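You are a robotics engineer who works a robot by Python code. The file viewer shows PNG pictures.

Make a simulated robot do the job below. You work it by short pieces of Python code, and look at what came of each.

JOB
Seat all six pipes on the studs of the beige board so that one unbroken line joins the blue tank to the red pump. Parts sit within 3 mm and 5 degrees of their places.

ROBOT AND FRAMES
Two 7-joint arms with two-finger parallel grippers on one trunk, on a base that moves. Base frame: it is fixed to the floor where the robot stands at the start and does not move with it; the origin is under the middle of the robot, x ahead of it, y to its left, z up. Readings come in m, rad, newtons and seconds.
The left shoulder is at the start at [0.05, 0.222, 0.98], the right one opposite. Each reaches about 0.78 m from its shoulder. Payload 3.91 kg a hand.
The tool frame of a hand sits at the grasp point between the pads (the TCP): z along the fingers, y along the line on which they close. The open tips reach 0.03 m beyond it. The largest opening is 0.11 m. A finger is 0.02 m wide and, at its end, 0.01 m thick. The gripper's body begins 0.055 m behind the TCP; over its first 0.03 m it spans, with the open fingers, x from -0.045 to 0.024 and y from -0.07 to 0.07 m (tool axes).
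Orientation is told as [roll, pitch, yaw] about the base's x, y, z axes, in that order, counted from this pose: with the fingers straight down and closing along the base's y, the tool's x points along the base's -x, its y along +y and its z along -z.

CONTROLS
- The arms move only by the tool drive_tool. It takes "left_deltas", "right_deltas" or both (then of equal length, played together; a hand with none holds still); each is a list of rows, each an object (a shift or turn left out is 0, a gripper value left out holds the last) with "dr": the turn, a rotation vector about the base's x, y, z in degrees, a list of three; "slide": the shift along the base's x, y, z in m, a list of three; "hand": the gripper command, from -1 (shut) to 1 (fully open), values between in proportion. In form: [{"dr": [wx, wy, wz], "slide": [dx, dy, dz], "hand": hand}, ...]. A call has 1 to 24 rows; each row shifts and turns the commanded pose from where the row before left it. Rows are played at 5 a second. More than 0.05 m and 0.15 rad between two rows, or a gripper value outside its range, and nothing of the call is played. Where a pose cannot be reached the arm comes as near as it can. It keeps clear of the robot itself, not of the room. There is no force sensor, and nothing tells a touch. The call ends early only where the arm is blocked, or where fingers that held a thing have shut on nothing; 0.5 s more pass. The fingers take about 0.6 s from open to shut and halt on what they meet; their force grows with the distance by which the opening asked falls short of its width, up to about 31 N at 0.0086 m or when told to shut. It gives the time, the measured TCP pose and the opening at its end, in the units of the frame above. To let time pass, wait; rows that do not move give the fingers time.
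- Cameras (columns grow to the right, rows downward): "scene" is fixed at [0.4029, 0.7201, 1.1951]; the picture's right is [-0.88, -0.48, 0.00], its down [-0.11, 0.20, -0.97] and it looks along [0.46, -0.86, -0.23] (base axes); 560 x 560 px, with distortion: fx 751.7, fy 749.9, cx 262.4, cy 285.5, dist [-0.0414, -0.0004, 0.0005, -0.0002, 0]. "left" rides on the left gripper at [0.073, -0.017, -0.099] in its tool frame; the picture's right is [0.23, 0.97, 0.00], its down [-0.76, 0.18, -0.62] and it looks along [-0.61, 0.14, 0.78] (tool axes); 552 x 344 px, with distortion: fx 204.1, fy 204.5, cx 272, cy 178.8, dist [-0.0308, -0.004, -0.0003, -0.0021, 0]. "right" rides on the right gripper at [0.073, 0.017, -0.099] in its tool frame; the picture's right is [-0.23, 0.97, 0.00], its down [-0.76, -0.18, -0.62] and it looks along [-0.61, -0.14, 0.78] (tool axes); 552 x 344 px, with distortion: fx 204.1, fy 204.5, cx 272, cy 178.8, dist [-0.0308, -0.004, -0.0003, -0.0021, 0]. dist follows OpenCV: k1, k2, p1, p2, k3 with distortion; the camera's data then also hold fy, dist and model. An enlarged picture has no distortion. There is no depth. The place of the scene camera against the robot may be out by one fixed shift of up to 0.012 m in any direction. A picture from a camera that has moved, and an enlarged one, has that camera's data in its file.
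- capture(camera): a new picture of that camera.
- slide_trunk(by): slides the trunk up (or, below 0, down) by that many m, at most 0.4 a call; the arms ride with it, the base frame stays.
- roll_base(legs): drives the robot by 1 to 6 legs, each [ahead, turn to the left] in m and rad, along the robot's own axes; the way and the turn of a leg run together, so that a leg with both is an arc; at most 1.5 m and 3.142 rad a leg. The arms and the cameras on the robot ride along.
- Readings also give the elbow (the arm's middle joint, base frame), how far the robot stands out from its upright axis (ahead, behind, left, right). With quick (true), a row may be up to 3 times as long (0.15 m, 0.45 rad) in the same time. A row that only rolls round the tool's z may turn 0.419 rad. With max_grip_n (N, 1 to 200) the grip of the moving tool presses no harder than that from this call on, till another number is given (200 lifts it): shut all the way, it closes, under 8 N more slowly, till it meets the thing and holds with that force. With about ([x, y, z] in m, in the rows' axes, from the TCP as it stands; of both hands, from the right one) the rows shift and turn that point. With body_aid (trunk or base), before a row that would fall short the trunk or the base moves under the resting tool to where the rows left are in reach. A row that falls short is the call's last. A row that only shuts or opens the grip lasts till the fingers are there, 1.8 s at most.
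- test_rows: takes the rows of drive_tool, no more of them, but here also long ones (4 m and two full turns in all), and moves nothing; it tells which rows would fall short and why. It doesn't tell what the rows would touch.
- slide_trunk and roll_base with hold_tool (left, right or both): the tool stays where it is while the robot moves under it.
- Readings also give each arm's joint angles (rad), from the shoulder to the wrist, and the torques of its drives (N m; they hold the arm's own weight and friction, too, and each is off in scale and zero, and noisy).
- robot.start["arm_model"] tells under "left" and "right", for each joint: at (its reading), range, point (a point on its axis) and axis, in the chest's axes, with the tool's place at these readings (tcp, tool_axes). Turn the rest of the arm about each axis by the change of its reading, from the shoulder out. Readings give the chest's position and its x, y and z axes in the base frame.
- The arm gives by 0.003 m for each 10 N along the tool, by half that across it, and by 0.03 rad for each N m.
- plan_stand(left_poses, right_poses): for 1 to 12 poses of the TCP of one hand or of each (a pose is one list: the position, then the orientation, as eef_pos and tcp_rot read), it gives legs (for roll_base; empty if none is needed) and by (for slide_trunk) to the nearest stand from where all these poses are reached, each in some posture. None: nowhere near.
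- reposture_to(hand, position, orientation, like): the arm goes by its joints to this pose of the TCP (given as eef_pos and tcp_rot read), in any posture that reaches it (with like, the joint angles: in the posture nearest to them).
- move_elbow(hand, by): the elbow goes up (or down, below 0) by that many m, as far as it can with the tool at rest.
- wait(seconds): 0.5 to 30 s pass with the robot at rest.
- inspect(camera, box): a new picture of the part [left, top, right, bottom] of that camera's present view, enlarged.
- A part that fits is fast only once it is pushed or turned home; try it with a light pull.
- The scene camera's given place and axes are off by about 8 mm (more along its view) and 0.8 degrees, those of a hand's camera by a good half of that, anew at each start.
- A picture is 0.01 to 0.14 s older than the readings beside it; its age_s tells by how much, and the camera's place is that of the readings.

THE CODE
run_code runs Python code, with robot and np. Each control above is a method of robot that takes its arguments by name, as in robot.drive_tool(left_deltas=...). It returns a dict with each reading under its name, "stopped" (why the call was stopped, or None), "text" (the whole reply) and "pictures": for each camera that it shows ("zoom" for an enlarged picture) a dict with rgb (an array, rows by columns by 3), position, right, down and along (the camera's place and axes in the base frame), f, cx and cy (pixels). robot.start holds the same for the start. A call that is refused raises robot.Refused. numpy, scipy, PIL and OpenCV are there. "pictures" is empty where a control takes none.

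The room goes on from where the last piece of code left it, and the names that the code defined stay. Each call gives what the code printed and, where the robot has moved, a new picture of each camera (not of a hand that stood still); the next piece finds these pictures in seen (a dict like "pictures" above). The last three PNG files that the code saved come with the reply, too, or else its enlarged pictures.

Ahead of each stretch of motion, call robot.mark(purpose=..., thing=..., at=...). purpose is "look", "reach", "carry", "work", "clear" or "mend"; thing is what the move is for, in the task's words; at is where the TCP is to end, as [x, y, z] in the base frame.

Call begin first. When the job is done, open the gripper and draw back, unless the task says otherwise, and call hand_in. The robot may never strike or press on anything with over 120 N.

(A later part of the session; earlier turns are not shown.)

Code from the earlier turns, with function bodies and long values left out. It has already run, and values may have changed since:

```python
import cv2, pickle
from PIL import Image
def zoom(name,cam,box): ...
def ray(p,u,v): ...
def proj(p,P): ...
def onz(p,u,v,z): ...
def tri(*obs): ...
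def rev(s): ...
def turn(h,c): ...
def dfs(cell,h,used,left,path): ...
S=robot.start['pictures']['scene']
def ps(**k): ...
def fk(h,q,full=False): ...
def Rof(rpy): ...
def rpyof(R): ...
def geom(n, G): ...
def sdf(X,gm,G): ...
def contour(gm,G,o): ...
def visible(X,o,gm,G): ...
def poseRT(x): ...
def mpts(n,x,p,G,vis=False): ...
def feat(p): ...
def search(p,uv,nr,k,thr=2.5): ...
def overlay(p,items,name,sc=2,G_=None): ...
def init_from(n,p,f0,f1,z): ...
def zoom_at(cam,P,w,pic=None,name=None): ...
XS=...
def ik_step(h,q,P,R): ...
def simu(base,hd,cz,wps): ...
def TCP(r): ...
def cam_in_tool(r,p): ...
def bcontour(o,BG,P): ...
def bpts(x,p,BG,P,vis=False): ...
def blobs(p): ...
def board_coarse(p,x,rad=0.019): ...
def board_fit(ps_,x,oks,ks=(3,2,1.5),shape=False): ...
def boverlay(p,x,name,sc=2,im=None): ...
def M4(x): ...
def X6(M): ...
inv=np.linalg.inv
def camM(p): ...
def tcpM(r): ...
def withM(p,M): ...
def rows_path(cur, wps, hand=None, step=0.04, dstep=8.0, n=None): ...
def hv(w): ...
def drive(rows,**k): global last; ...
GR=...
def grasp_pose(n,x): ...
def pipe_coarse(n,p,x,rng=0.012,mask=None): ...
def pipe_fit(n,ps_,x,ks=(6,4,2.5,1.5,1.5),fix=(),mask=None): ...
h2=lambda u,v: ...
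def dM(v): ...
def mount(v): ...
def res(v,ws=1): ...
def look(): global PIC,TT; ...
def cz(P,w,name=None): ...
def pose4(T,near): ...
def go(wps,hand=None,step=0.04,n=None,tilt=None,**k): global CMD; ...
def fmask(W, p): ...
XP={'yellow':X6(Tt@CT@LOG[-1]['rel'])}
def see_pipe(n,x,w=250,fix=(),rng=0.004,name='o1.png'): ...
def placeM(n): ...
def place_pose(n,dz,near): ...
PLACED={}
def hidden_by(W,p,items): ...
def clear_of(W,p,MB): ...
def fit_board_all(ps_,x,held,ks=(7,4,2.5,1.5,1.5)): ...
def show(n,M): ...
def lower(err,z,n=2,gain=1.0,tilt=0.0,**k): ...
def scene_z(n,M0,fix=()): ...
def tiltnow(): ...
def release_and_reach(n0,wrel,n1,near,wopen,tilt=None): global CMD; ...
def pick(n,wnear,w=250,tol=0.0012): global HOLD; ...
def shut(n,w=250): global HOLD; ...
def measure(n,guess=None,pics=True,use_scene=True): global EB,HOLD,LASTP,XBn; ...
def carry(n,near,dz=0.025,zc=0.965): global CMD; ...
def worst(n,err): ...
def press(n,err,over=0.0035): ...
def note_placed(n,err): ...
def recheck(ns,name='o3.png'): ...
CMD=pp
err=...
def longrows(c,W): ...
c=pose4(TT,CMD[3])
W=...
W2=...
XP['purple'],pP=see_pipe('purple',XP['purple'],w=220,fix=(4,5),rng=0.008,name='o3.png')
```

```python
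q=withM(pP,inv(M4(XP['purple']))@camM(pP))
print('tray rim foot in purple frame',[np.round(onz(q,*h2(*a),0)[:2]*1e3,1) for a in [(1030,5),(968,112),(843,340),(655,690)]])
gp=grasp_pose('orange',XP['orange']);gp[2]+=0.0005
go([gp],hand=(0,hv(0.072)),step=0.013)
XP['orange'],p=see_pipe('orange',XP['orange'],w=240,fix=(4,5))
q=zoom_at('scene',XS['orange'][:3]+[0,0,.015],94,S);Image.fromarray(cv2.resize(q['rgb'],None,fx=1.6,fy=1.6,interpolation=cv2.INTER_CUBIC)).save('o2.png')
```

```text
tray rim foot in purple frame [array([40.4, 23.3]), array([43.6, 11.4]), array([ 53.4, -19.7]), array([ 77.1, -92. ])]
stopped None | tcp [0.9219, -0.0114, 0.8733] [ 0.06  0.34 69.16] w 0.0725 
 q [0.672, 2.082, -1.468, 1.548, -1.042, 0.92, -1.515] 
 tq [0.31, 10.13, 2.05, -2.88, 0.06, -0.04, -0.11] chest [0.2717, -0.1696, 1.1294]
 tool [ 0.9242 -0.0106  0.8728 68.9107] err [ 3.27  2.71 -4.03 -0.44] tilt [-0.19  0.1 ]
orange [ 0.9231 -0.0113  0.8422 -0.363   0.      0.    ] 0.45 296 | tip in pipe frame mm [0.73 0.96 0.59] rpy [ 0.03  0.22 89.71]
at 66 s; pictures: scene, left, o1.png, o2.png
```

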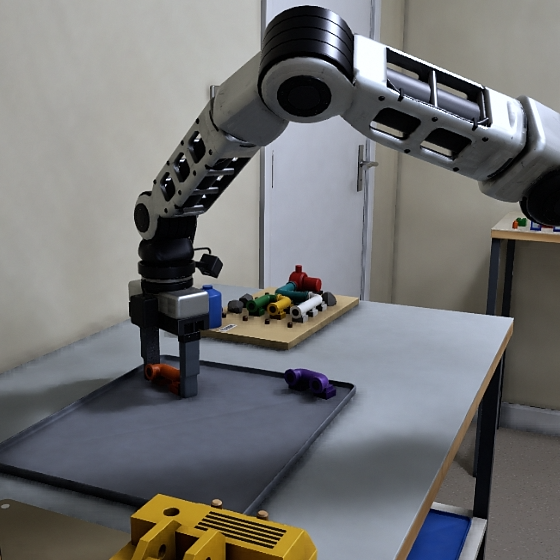

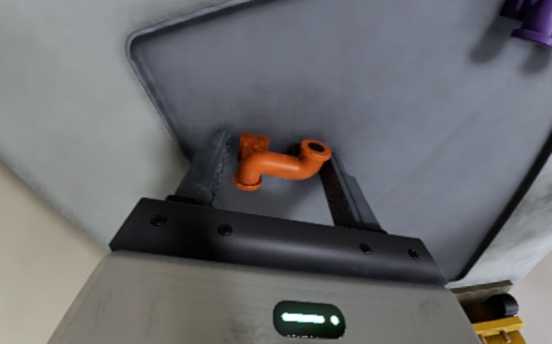

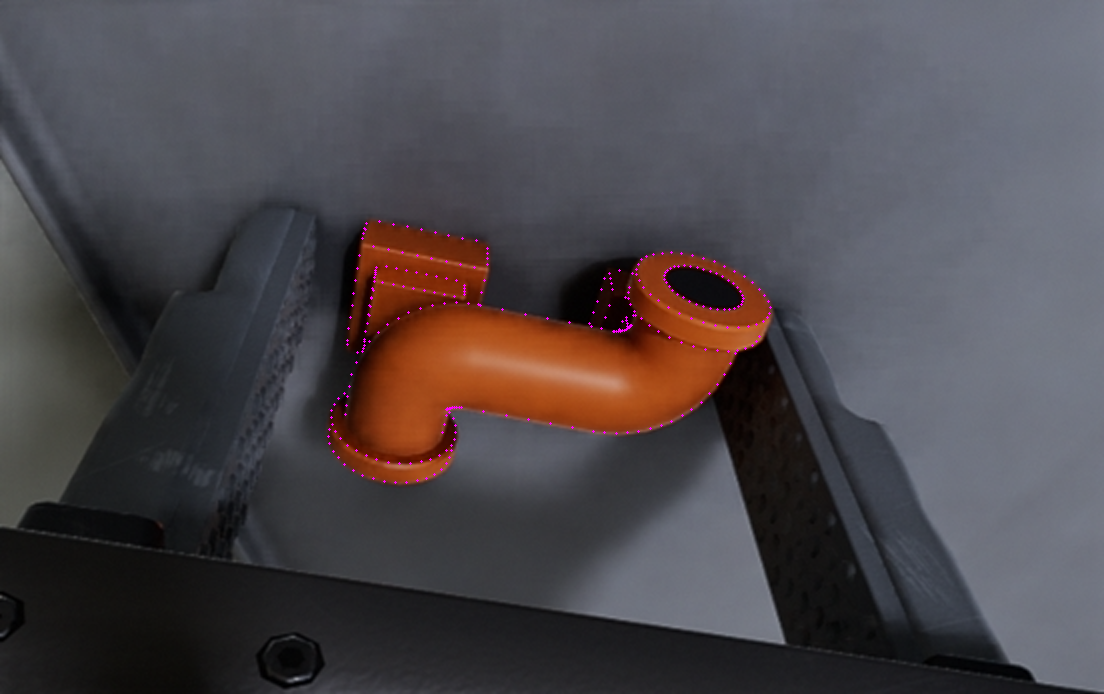

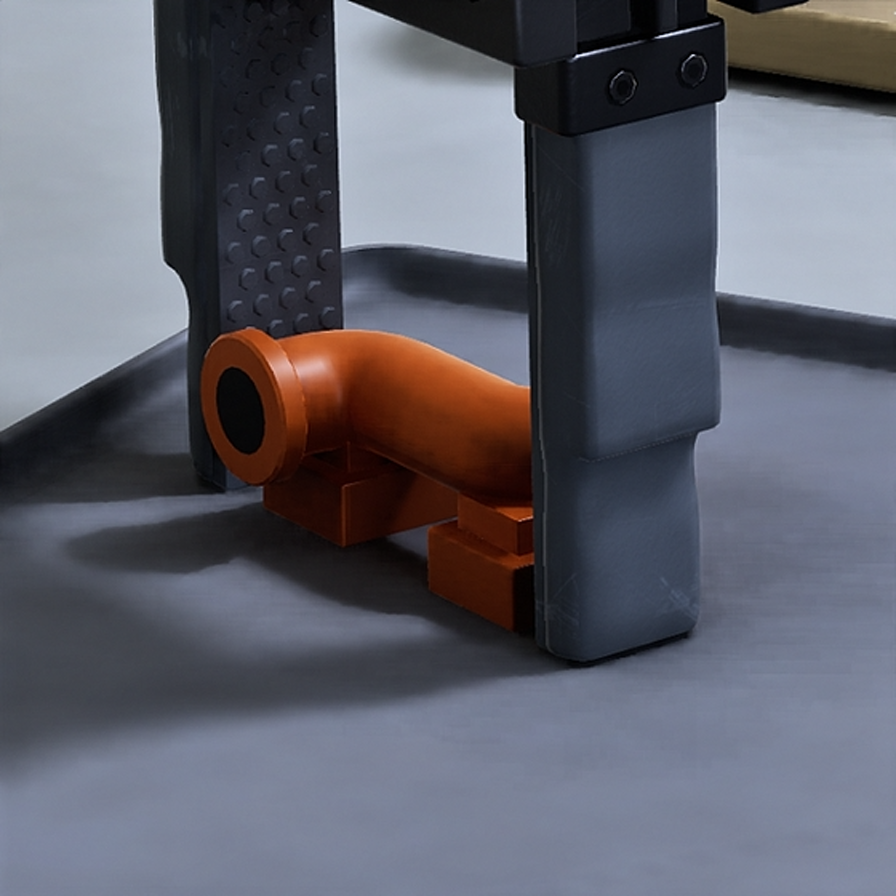

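```python
drive([{'slide':[-0.0003,-0.0003,0.0014],'hand':hv(0.066)},{'hand':-1}],max_grip_n=25);look()
x,p=see_pipe('orange',XP['orange'],w=240,rng=0.003);HOLD=inv(TT)@M4(x)
q=zoom_at('scene',XS['orange'][:3]+[0,0,.015],94,S);Image.fromarray(cv2.resize(q['rgb'],None,fx=1.6,fy=1.6,interpolation=cv2.INTER_CUBIC)).save('o2.png')
```

```text
stopped None | tcp [0.922, -0.0113, 0.8771] [ 0.06  0.34 69.16] w 0.0593 
 q [0.672, 2.087, -1.463, 1.553, -1.042, 0.923, -1.511] 
 tq [0.22, 9.92, 2.74, -3.32, 0.14, -0.17, -0.06] chest [0.2715, -0.1696, 1.1294]
orange [ 0.9219 -0.011   0.843  -0.3684  0.0014 -0.0209] 0.32 280 | tip in pipe frame mm [-0.44 -0.13  2.61] rpy [ 1.25  0.3  90.15]
at 67 s; pictures: scene, left, o1.png, o2.png
```

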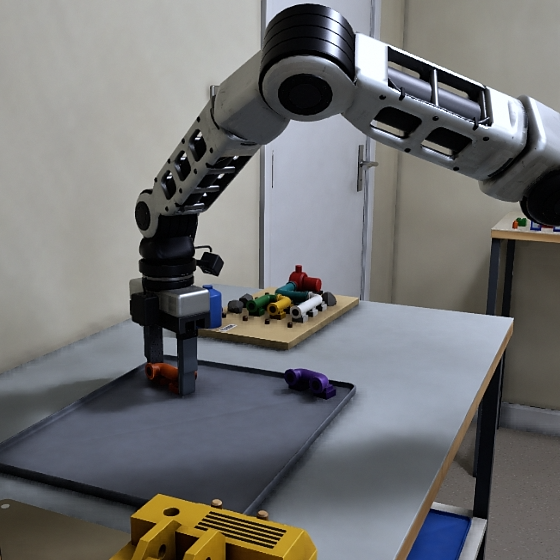

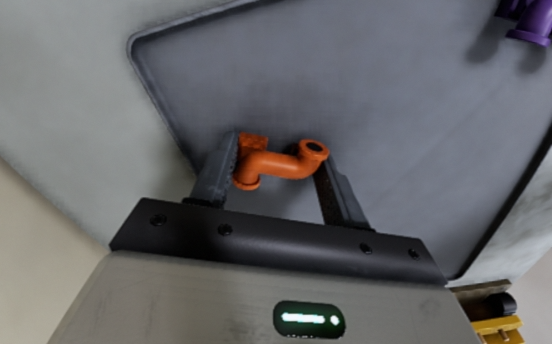

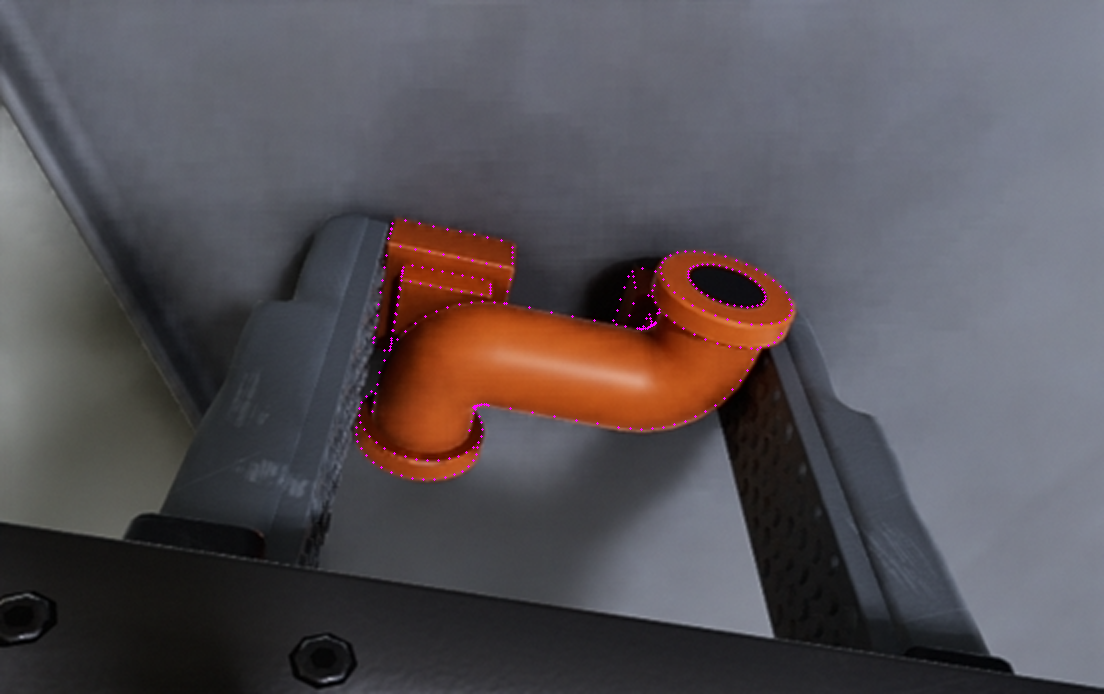

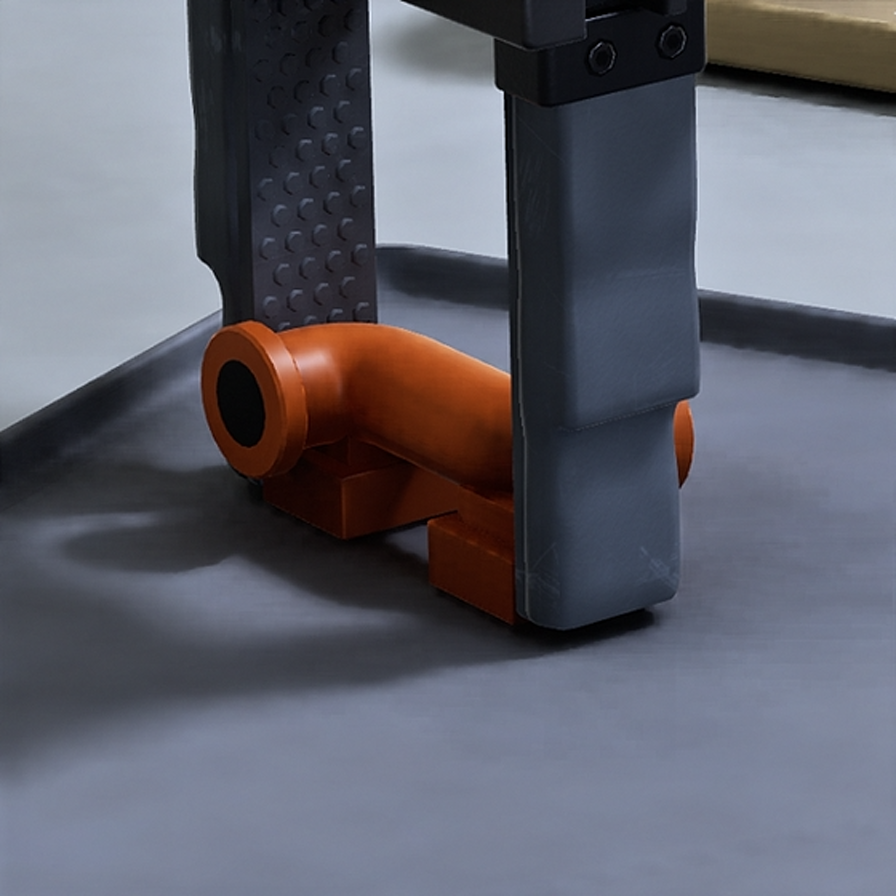

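```python
pp=place_pose('orange',0.026,90);c=pose4(TT,CMD[3]);top=pp+[0,0,.026,0];print(pp)
rows=rows_path(c,[c+[0,-.002,.036,0],[.925,-.08,.955,73],[.945,-.21,.972,86],[.98,-.288,.966,pp[3]],top])+rows_path(top,[pp],n=2)
print(len(rows),robot.test_rows(left_deltas=rows)['text']);print(c[:3]+np.cumsum([r_['slide'] for r_ in rows],0))
robot.mark(purpose='carry',thing='orange pipe',at=list(pp[:3]-[0,0,.026]))
r=drive(rows);CMD=pp;look();print(pose4(TT,CMD[3]),pp)
if r['stopped']: print(r['text'])
else: err=measure('orange')
```

```text
[ 0.9929 -0.2965  0.9105 91.6981]
12 every row is in reach
[[ 0.9214 -0.0129  0.9122]
 [ 0.9224 -0.0359  0.937 ]
 [ 0.9246 -0.0746  0.9536]
 [ 0.9277 -0.1091  0.9613]
 [ 0.9325 -0.1458  0.9673]
 [ 0.939  -0.1828  0.9711]
 [ 0.9473 -0.2186  0.9719]
 [ 0.9619 -0.2578  0.9704]
 [ 0.9786 -0.2866  0.9665]
 [ 0.9929 -0.2965  0.9365]
 [ 0.9929 -0.2965  0.9235]
 [ 0.9929 -0.2965  0.9105]]
stopped None | tcp [0.9964, -0.2955, 0.911] [-0.06  0.17 91.85] w 0.0593 
 q [-0.976, 2.075, 0.33, 0.998, -0.913, 1.182, -0.805] 
 tq [10.41, 6.49, 1.54, -3.76, -0.02, -0.23, 0.02] chest [0.2724, -0.1695, 1.1297]
[ 0.997  -0.2951  0.91   91.7501] [ 0.9929 -0.2965  0.9105 91.6981]
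board [ 0.8946 -0.2984  0.8521  0.0275 -0.007  -0.0001] 0.3 998
 hand : dxyz mm [ 2.92  0.31 26.  ] yaw,roll,pitch deg [-0.06  1.02 -0.81] 0.41 282
 joint: dxyz mm [ 2.71  0.46 25.59] yaw,roll,pitch deg [ 0.39  0.72 -0.19] 0.46 436
 tip in pipe frame [-0.26 -0.21  2.38] [ 0.2   0.37 89.79] tip over board 27.96
at 70 s; pictures: scene, left, m.png
```

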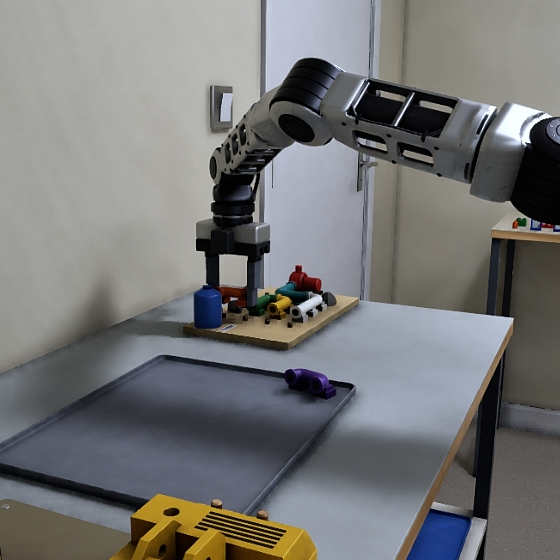

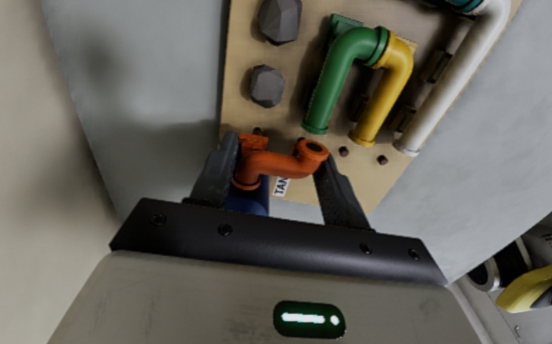

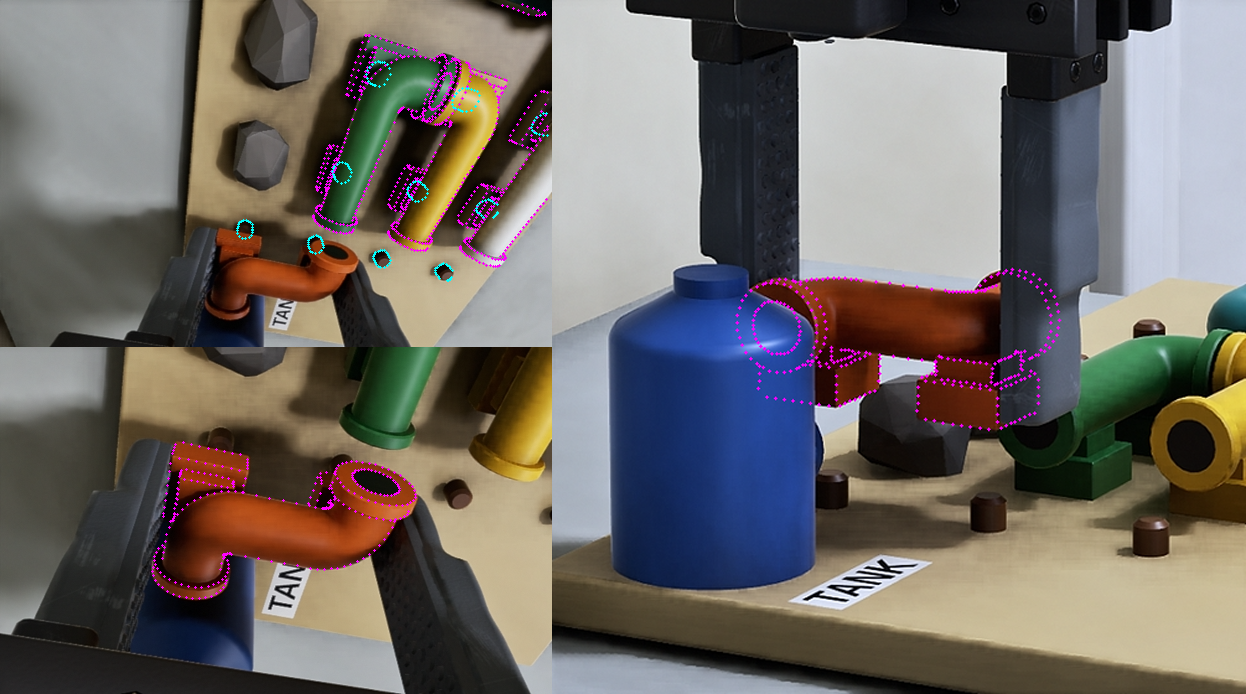

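```python
print(robot.test_rows(left_deltas=[{'slide':[-.002,0,-.015]},{'slide':[0,0,-.015]}])['text'])
lower(err,0.0105,gain=0.7,tilt=0.5,n=3);err=measure('orange');print(worst('orange',err))
if worst('orange',err)<0.001:
    press('orange',err,0.003);err=measure('orange')
```

```text
every row is in reach
stopped None | tcp [0.9919, -0.2966, 0.8959] [ 0.34  0.23 91.79] w 0.0593 
 q [-1.009, 2.073, 0.335, 1.009, -0.901, 1.148, -0.801] 
 tq [9.8, 6.21, 1.68, -3.88, 0.1, -0.21, 0.03] chest [0.2725, -0.1695, 1.1297]
board [ 0.8949 -0.2982  0.8528  0.0261 -0.0081 -0.0014] 0.29 933
 hand : dxyz mm [-1.43 -0.75 11.51] yaw,roll,pitch deg [-0.19  0.92 -0.14] 0.43 263
 joint: dxyz mm [-1.27 -1.13 12.24] yaw,roll,pitch deg [-0.06  1.06  0.33] 0.45 391
 tip in pipe frame [-0.58  0.36  1.22] [ 0.18  0.84 90.17] tip over board 13.47
0.0012720644367947426
at 71 s; pictures: scene, left, m.png
```

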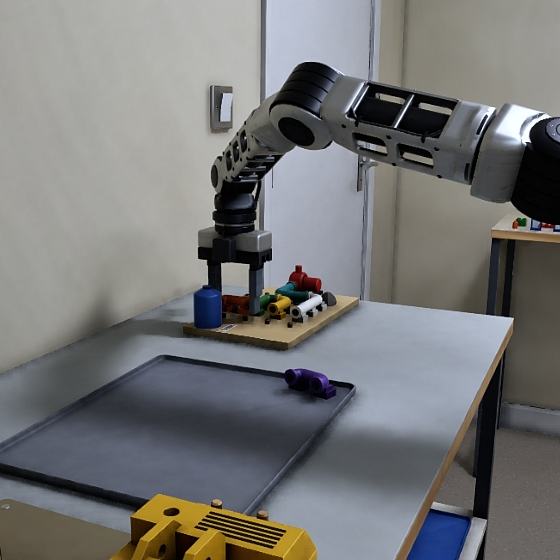

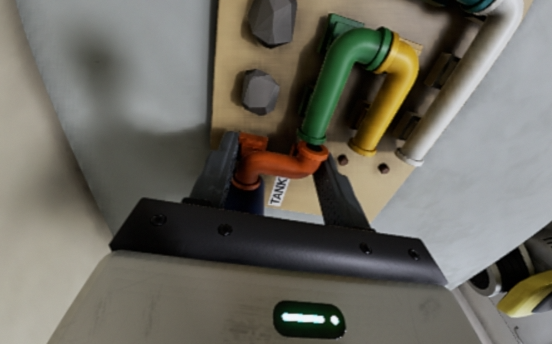

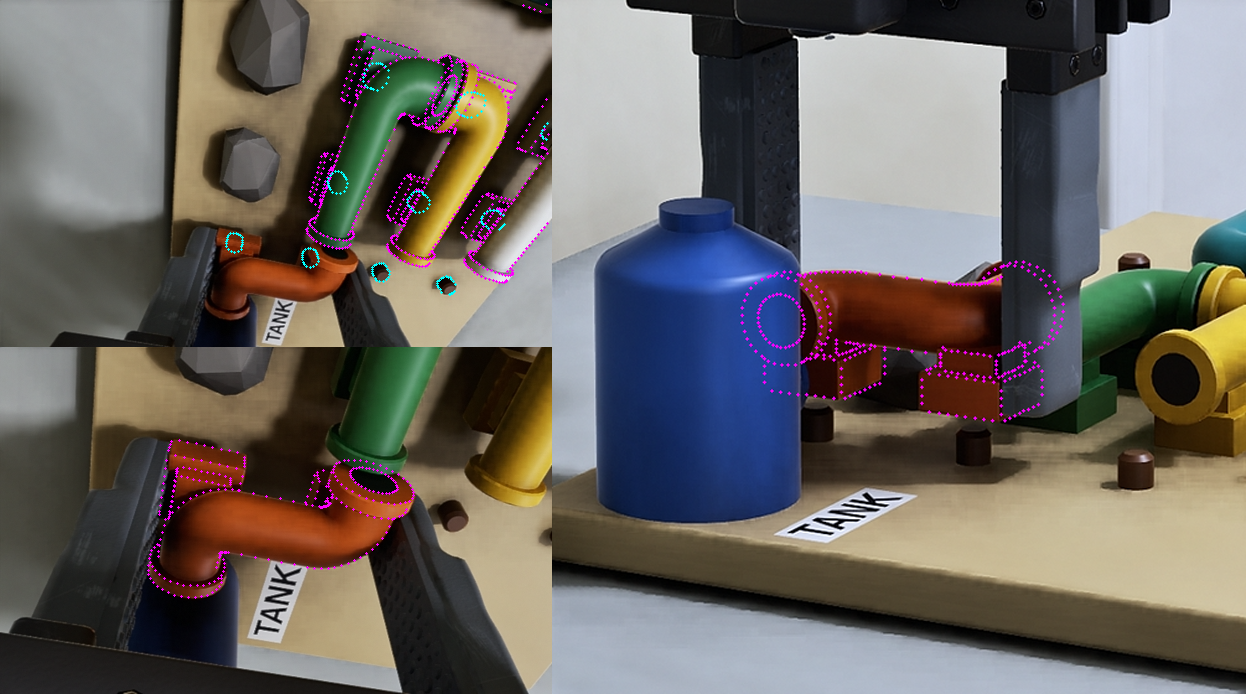

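```python
lower(err,0.0088,n=1,gain=0.8);err=measure('orange');print(worst('orange',err))
if worst('orange',err)<0.001:
    press('orange',err,0.003);err=measure('orange')
```

```text
stopped None | tcp [0.9928, -0.2953, 0.8929] [ 0.34  0.23 91.79] w 0.0593 
 q [-1.025, 2.073, 0.339, 1.002, -0.894, 1.14, -0.806] 
 tq [9.95, 6.33, 1.58, -4.07, 0.03, -0.16, 0.02] chest [0.2724, -0.1695, 1.1297]
board [ 0.8945 -0.2987  0.8534  0.0275 -0.0079 -0.0016] 0.29 904
 hand : dxyz mm [-0.83 -0.47  7.57] yaw,roll,pitch deg [-0.07  0.81 -0.11] 0.42 271
 joint: dxyz mm [-0.89 -0.31  7.48] yaw,roll,pitch deg [-0.14  1.19  0.28] 0.38 422
 tip in pipe frame [-0.35 -0.09  2.01] [ 0.21  0.93 90.19] tip over board 9.49
0.0008885147941511753
stopped None | tcp [0.9956, -0.2961, 0.886] [ 0.23  0.23 91.79] w 0.0593 
 q [-1.058, 2.077, 0.347, 0.986, -0.881, 1.124, -0.819] 
 tq [8.96, 5.79, 1.84, -3.84, 0.02, -0.32, 0.0] chest [0.2721, -0.1695, 1.1297]
board [ 0.8946 -0.2981  0.8527  0.0256 -0.0092 -0.0028] 0.28 879
 hand : dxyz mm [0.64 0.03 0.25] yaw,roll,pitch deg [ 0.    1.1  -0.13] 0.42 255
 joint: dxyz mm [ 0.59  0.28 -0.06] yaw,roll,pitch deg [0.01 1.29 0.09] 0.36 378
 tip in pipe frame [-0.32 -0.21  2.15] [ 0.26  1.05 90.05] tip over board 2.09
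at 73 s; pictures: scene, left, m.png
```

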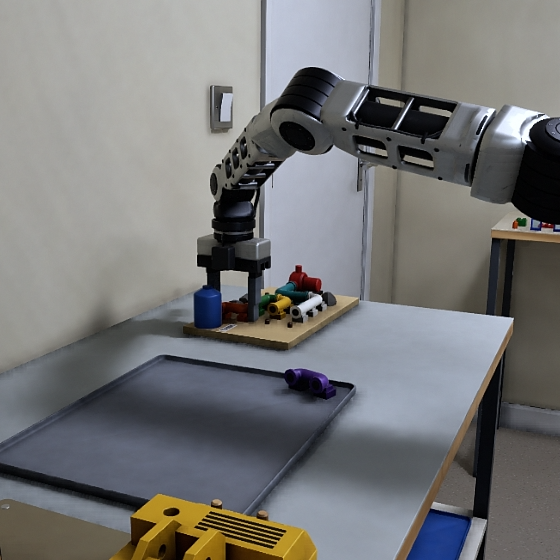

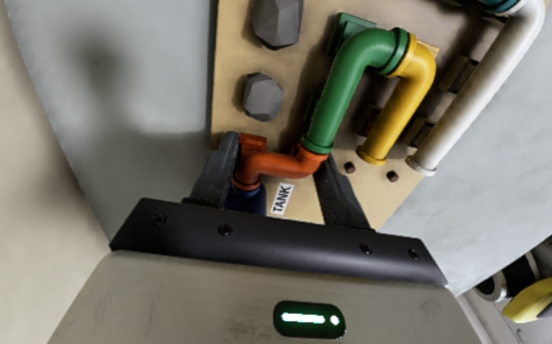

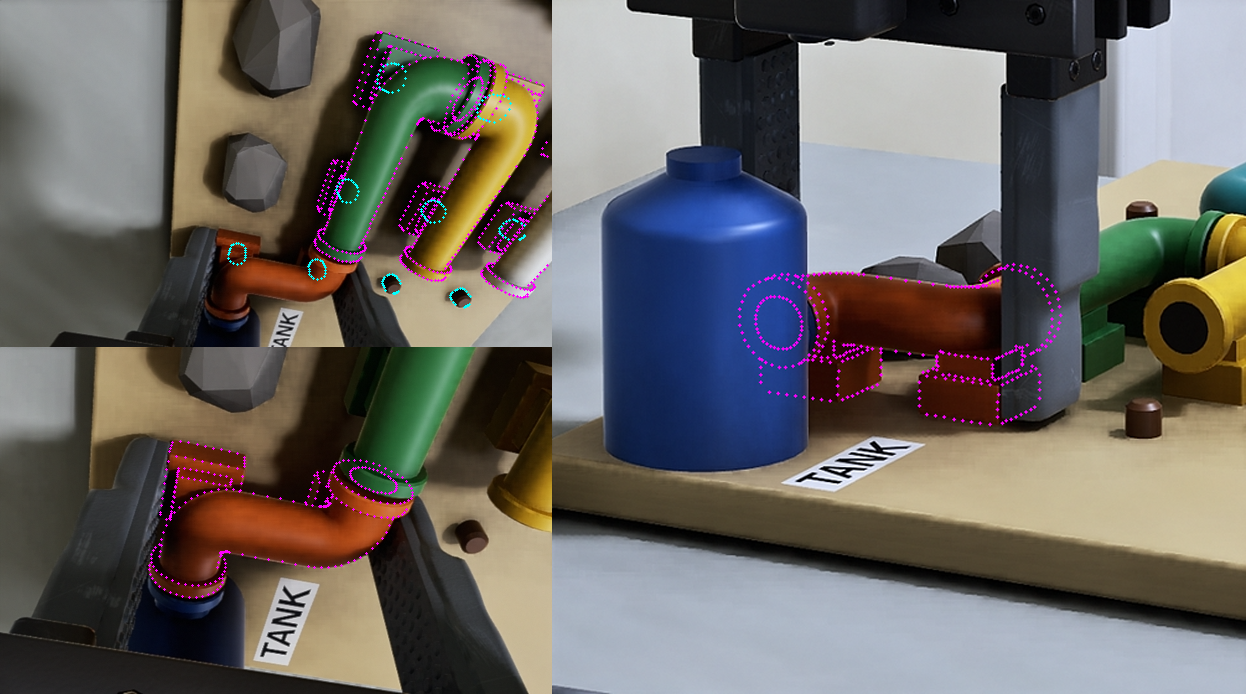

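```python
note_placed('orange',err)
GR['purple']=([-0.002,-0.007],270,0.003);XP['purple'][2]=0.8425
look();c=pose4(TT,CMD[3]);gp=grasp_pose('purple',XP['purple']);gp[3]-=360;hov=np.r_[gp[:2],0.912,gp[3]];print(gp)
up=np.r_[c[:2],0.925,c[3]]
rows=rows_path(c,[up],n=2)+rows_path(up,[[c[0]-.01,c[1],.957,c[3]],[.93,-.27,.972,88],[.785,-.11,.95,78],hov],hand=(3,hv(0.072)))
t=-tiltnow()
for r_ in rows[2:]: r_['dr'][0]+=float(t[0])/(len(rows)-2);r_['dr'][1]+=float(t[1])/(len(rows)-2)
tr=robot.test_rows(left_deltas=rows)['text'];print(len(rows),tr)
if 'every row' in tr:
    robot.mark(purpose='clear',thing='orange pipe',at=list(up[:3]));drive([{'hand':hv(0.069)}])
    robot.mark(purpose='reach',thing='purple pipe',at=list(gp[:3]));drive(rows);CMD=hov;look()
    XP['purple'],pP=see_pipe('purple',XP['purple'],w=220,fix=(4,5),rng=0.008,name='o2.png')
    o=recheck(list(PLACED))
```

```text
[ 0.7619 -0.0805  0.8755 77.1503]
12 every row is in reach
stopped None | tcp [0.9954, -0.2947, 0.8842] [ 0.23  0.23 91.79] w 0.0688 
 q [-1.059, 2.077, 0.347, 0.988, -0.881, 1.122, -0.817] 
 tq [10.37, 5.79, 1.6, -3.91, 0.07, -0.15, -0.01] chest [0.2724, -0.1695, 1.1297]
stopped None | tcp [0.7586, -0.0809, 0.9105] [-0.23  0.29 77.29] w 0.0727 
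 q [0.623, 2.41, -1.365, 2.325, -1.339, 0.77, -0.785] 
 tq [-0.78, 6.6, 2.09, -2.47, 0.09, -0.06, -0.03] chest [0.2725, -0.1696, 1.1298]
purple [ 0.7584 -0.0855  0.8421  2.9157  0.      0.    ] 0.26 309 | tip in pipe frame mm [-0.37 -4.29 35.63] rpy [ -0.12   0.3  -89.76]
yellow dxyz mm [1.02 0.07 0.  ] yaw,roll,pitch deg [0.3 0.  0. ] 0.21 37
numpy/_core/fromnumeric.py:3860: RuntimeWarning: Mean of empty slice.
  return _methods._mean(a, axis=axis, dtype=dtype,
numpy/_core/_methods.py:144: RuntimeWarning: invalid value encountered in scalar divide
  ret = ret.dtype.type(ret / rcount)
teal dxyz mm [-0.18  0.25  0.  ] yaw,roll,pitch deg [0.04 0.   0.  ] nan 0
green dxyz mm [-0.34 -0.2   0.  ] yaw,roll,pitch deg [-0.32  0.    0.  ] 0.3 114
white dxyz mm [ 0.4 -0.9  0. ] yaw,roll,pitch deg [-0.4  0.   0. ] 0.22 109
orange dxyz mm [ 0.73 -0.41  0.  ] yaw,roll,pitch deg [-0.39  0.    0.  ] 0.46 181
at 77 s; pictures: scene, left, o2.png, o3.png
```

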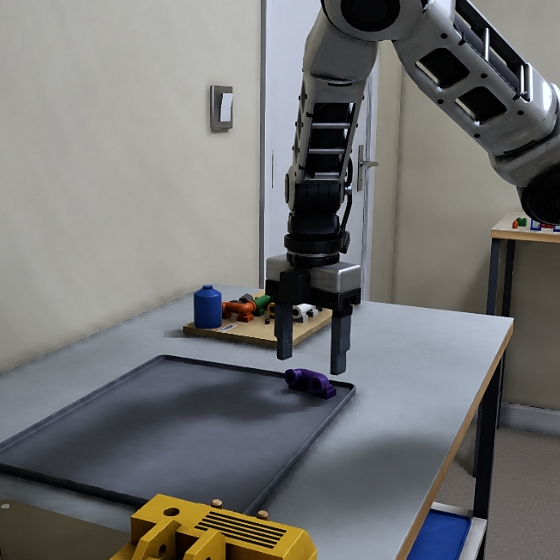

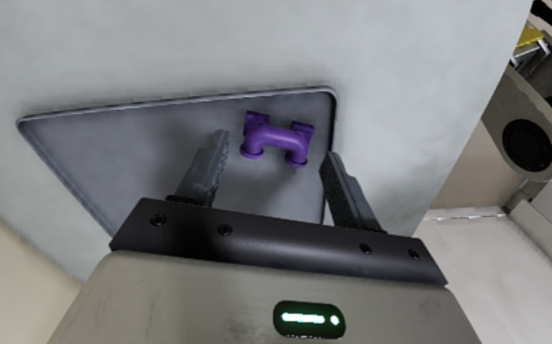

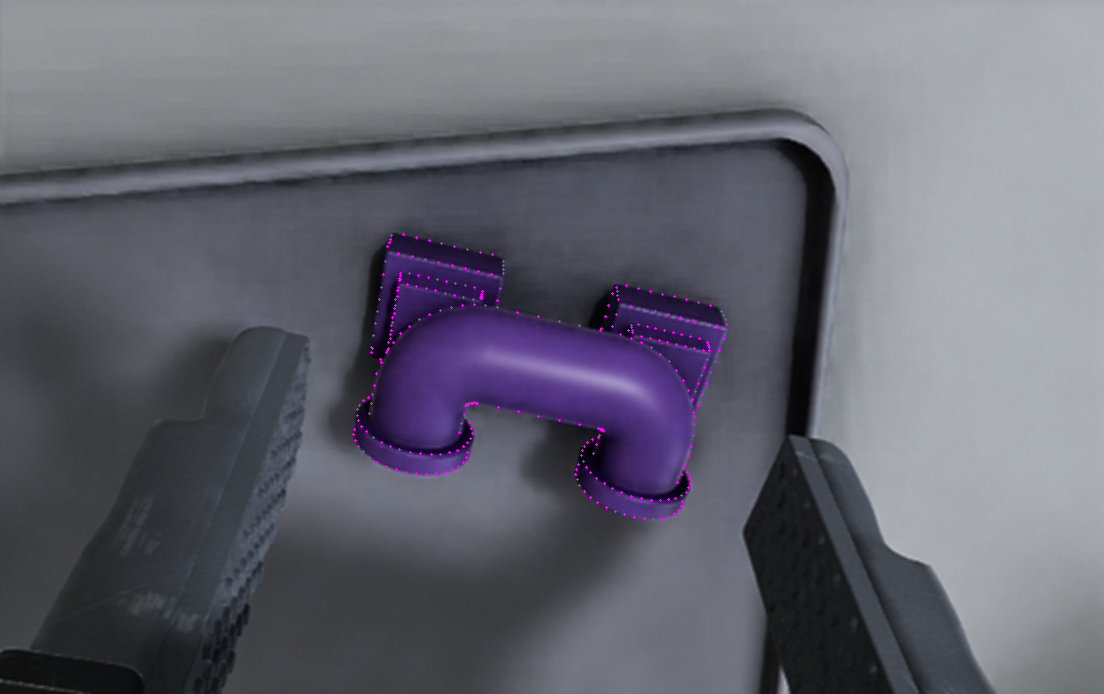

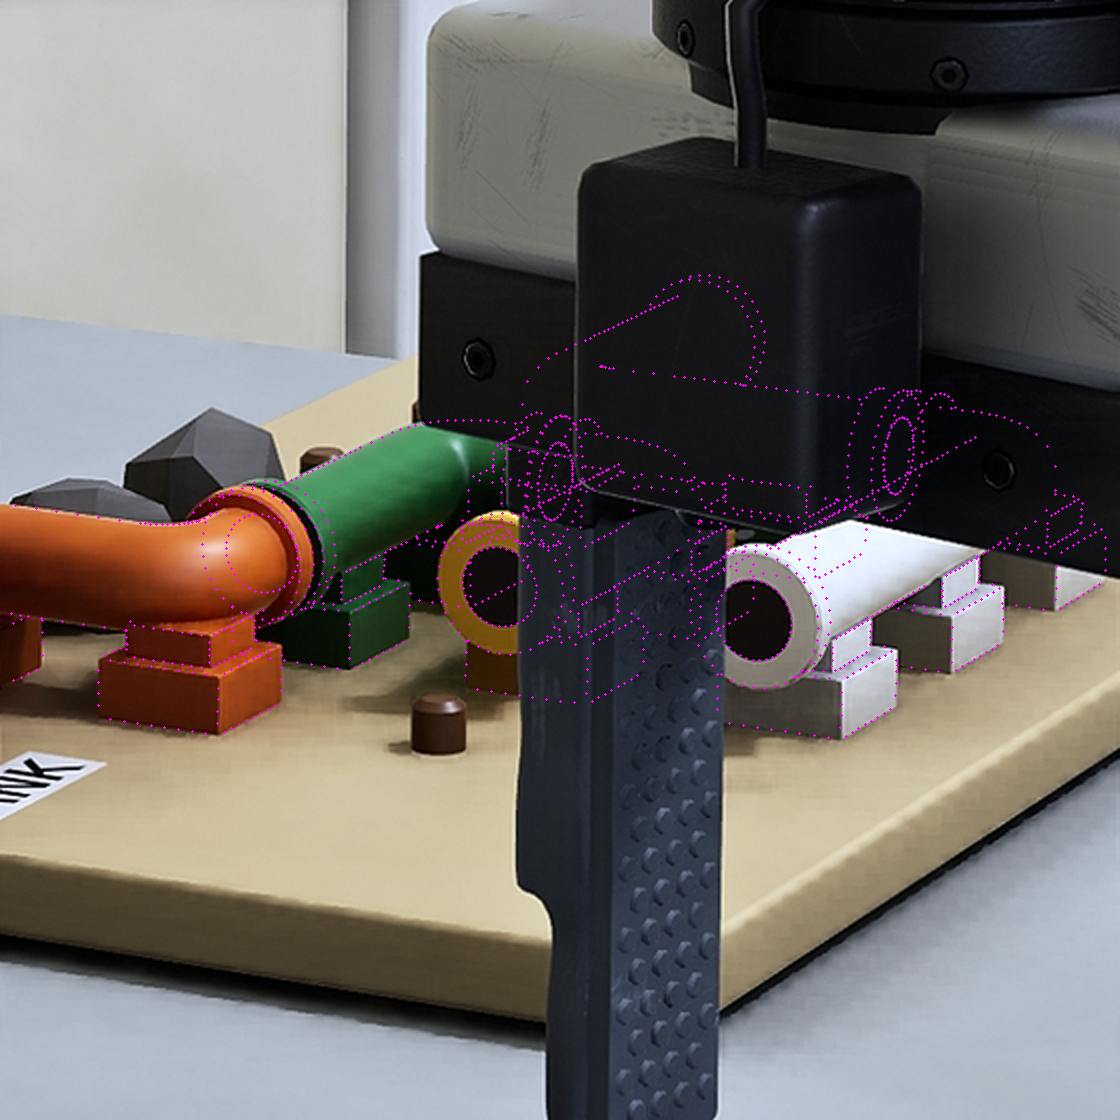

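```python
q=withM(pP,inv(M4(XP['purple']))@camM(pP))
print('rim foot',[np.round(onz(q,*h2(*a),0)[:2]*1e3,1) for a in [(787,430),(797,310),(805,200)]])
for z in (.006,.008,.01): print('rim top',z,[np.round(onz(q,*h2(*a),z)[:2]*1e3,1) for a in [(807,430),(820,310),(832,200)]])
PLACED['orange']=placeM('orange')@M4([0.0007,-0.0001,0,-0.003,0,0])
GR['purple']=([-0.001,-0.0075],270,0.003)
gp=grasp_pose('purple',XP['purple']);gp[3]-=360
go([gp+[0,0,.011,0]],hand=(0,hv(0.068)),step=0.011)
XP['purple'],p=see_pipe('purple',XP['purple'],w=240,fix=(4,5))
```

```text
rim foot [array([ 51.5, -11.1]), array([43.6, 12.5]), array([37.1, 31. ])]
rim top 0.006 [array([52.6, -7.3]), array([45.1, 15.5]), array([39.3, 33.5])]
rim top 0.008 [array([51.7, -6.3]), array([44.3, 16.2]), array([38.5, 34. ])]
rim top 0.01 [array([50.8, -5.3]), array([43.5, 16.9]), array([37.8, 34.5])]
stopped None | tcp [0.7612, -0.0784, 0.8907] [-0.06  0.29 76.83] w 0.0688 
 q [0.623, 2.353, -1.428, 2.3, -1.414, 0.726, -0.757] 
 tq [0.1, 7.64, 1.84, -1.59, 0.04, -0.02, 0.03] chest [0.2722, -0.1695, 1.1315]
 tool [ 0.7625 -0.0773  0.8885 76.6012] err [ 1.43  1.11  2.45 -0.46] tilt [-0.07  0.01]
purple [ 0.7589 -0.0856  0.8427  2.9127  0.      0.    ] 0.25 299 | tip in pipe frame mm [-1.56 -8.85 15.83] rpy [ -0.01   0.07 -90.28]
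at 78 s; pictures: scene, left, o1.png
```

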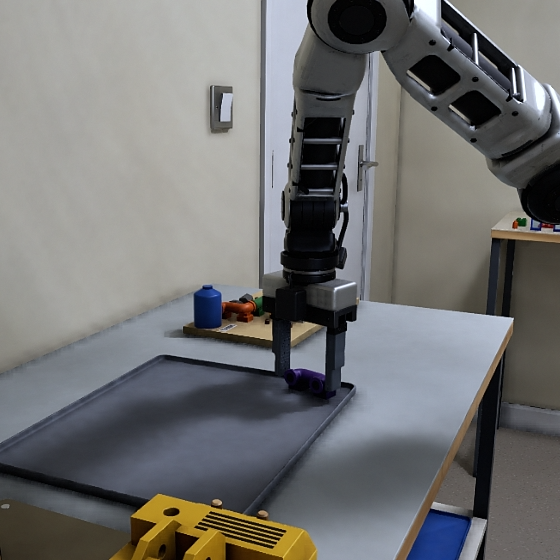

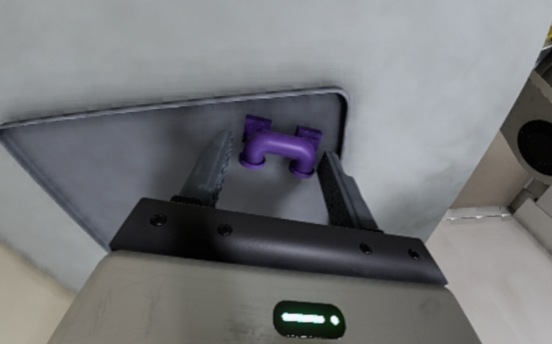

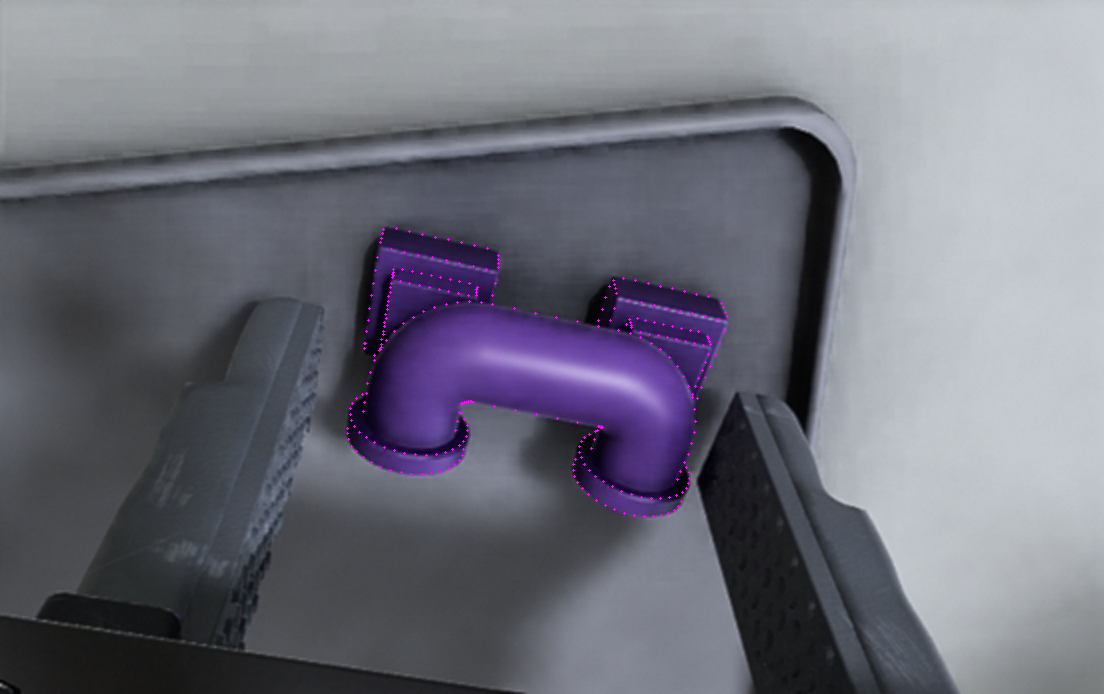

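```python
gp=grasp_pose('purple',XP['purple']);gp[3]-=360
go([gp],n=2)
XP['purple'],p=see_pipe('purple',XP['purple'],w=240,fix=(4,5))
tip=(inv(M4(XP['purple']))@TT@[0,0,.03,1])[:3]
if abs(tip[0])<0.0025 and -0.009<tip[1]<-0.003 and 0.0013<tip[2]<0.005:
    drive([{'hand':-1}],max_grip_n=25);look()
    x,p=see_pipe('purple',XP['purple'],w=240,rng=0.003);HOLD=inv(TT)@M4(x)
q=zoom_at('scene',XS['purple'][:3]+[0,0,.015],94,S);Image.fromarray(cv2.resize(q['rgb'],None,fx=1.6,fy=1.6,interpolation=cv2.INTER_CUBIC)).save('o2.png')
```

```text
stopped None | tcp [0.7608, -0.0775, 0.8778] [-0.11  0.23 77.35] w 0.0688 
 q [0.606, 2.316, -1.447, 2.293, -1.461, 0.693, -0.709] 
 tq [-0.61, 7.39, 1.28, -1.4, -0.07, -0.14, 0.03] chest [0.2722, -0.1695, 1.1315]
 tool [ 0.7615 -0.077   0.877  77.156 ] err [-0.15  1.48  1.32  0.27] tilt [-0.16  0.05]
purple [ 0.7584 -0.0841  0.8436  2.9137  0.      0.    ] 0.26 299 | tip in pipe frame mm [-1.4  -7.54  3.38] rpy [  0.02   0.16 -89.79]
stopped None | tcp [0.7608, -0.0775, 0.8777] [-0.11  0.23 77.35] w 0.0592 
 q [0.604, 2.316, -1.447, 2.293, -1.463, 0.693, -0.707] 
 tq [-0.05, 7.02, 1.7, -1.4, 0.02, -0.08, -0.04] chest [0.2722, -0.1695, 1.1315]
purple [ 0.7602 -0.0845  0.8438  2.9074 -0.0114  0.0152] 0.27 275 | tip in pipe frame mm [ 0.41 -7.42  3.03] rpy [  0.87   0.79 -89.42]
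at 80 s; pictures: scene, left, o1.png, o2.png
```

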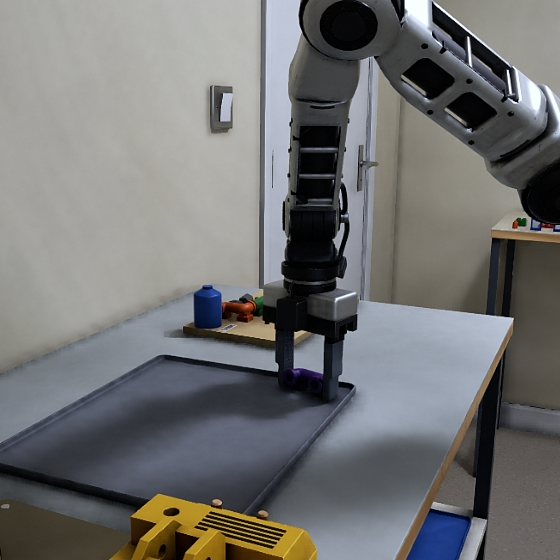

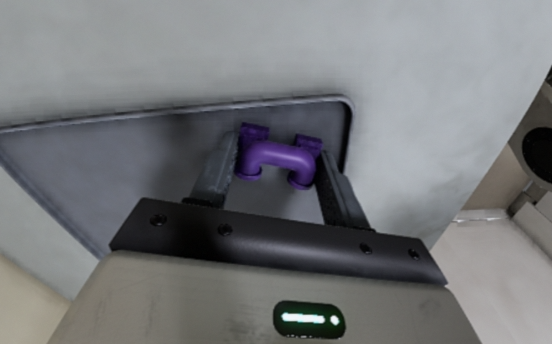

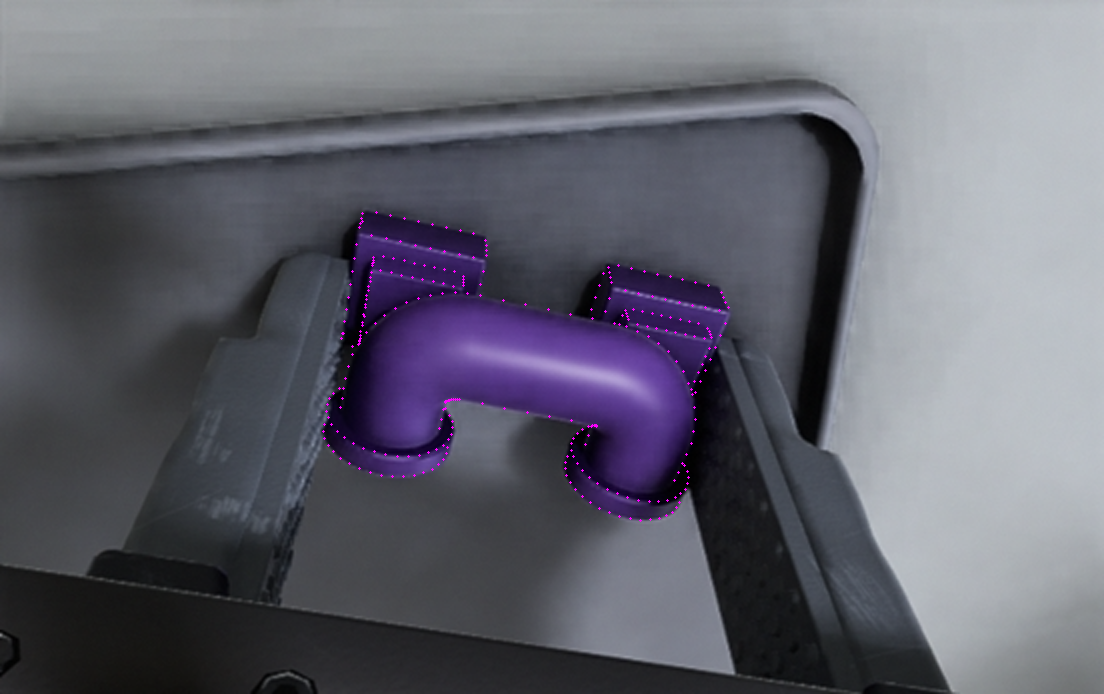

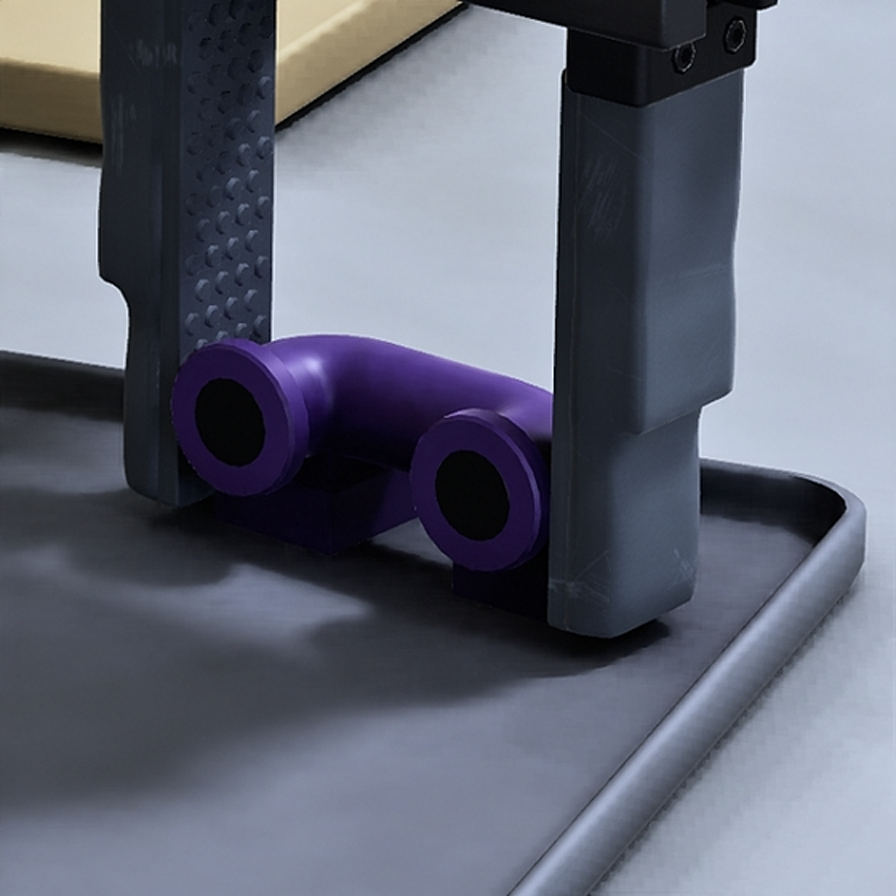

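```python
pp=place_pose('purple',0.025,271)+[0,0.001,0,0];c=pose4(TT,CMD[3]);top=pp+[0,0,.02,0];print(pp)
up=c+[0,0,.022,0]
rows=rows_path(c,[up],n=1)+rows_path(up,[[.79,-.105,.935,c[3]+32],[.895,-.27,.948,pp[3]-30],top],dstep=8.45)+rows_path(top,[pp],n=2)
t1=robot.test_rows(left_deltas=rows[:24])['text'];print(len(rows),t1)
if 'every row' in t1:
    robot.mark(purpose='carry',thing='purple pipe',at=list(pp[:3]-[0,0.001,.025]))
    r=drive(rows[:24])
    if r['stopped']: print(r['text'])
    else:
        look();print(pose4(TT,271),top)
        if np.linalg.norm(pose4(TT,271)[:2]-top[:2])<0.007: r=drive(rows[24:])
        CMD=pp;err=measure('purple')
```

```text
[  0.914   -0.3048   0.91   272.1319]
27 every row is in reach
stopped None | tcp [0.9077, -0.2949, 0.9371] [ -0.29   0.06 -95.63] w 0.0592 
 q [-0.539, 2.346, -0.267, 1.52, -0.623, 0.897, 2.299] 
 tq [8.7, 7.95, 1.11, -4.28, 0.01, -0.06, -0.04] chest [0.2718, -0.1704, 1.1305]
[  0.9086  -0.2956   0.9362 264.1666] [  0.914   -0.3048   0.93   272.1319]
board [ 0.8938 -0.2978  0.8527  0.0236  0.0002  0.0138] 0.3 1131
 hand : dxyz mm [-5.21  9.03 50.41] yaw,roll,pitch deg [-7.33 -0.72 -0.38] 0.26 267
 joint: dxyz mm [-5.26  8.72 50.19] yaw,roll,pitch deg [-7.66 -1.55  0.02] 0.46 465
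 tip in pipe frame [ 0.22 -6.98  3.33] [  0.7    1.6  -89.52] tip over board 53.71
at 85 s; pictures: scene, left, m.png
```

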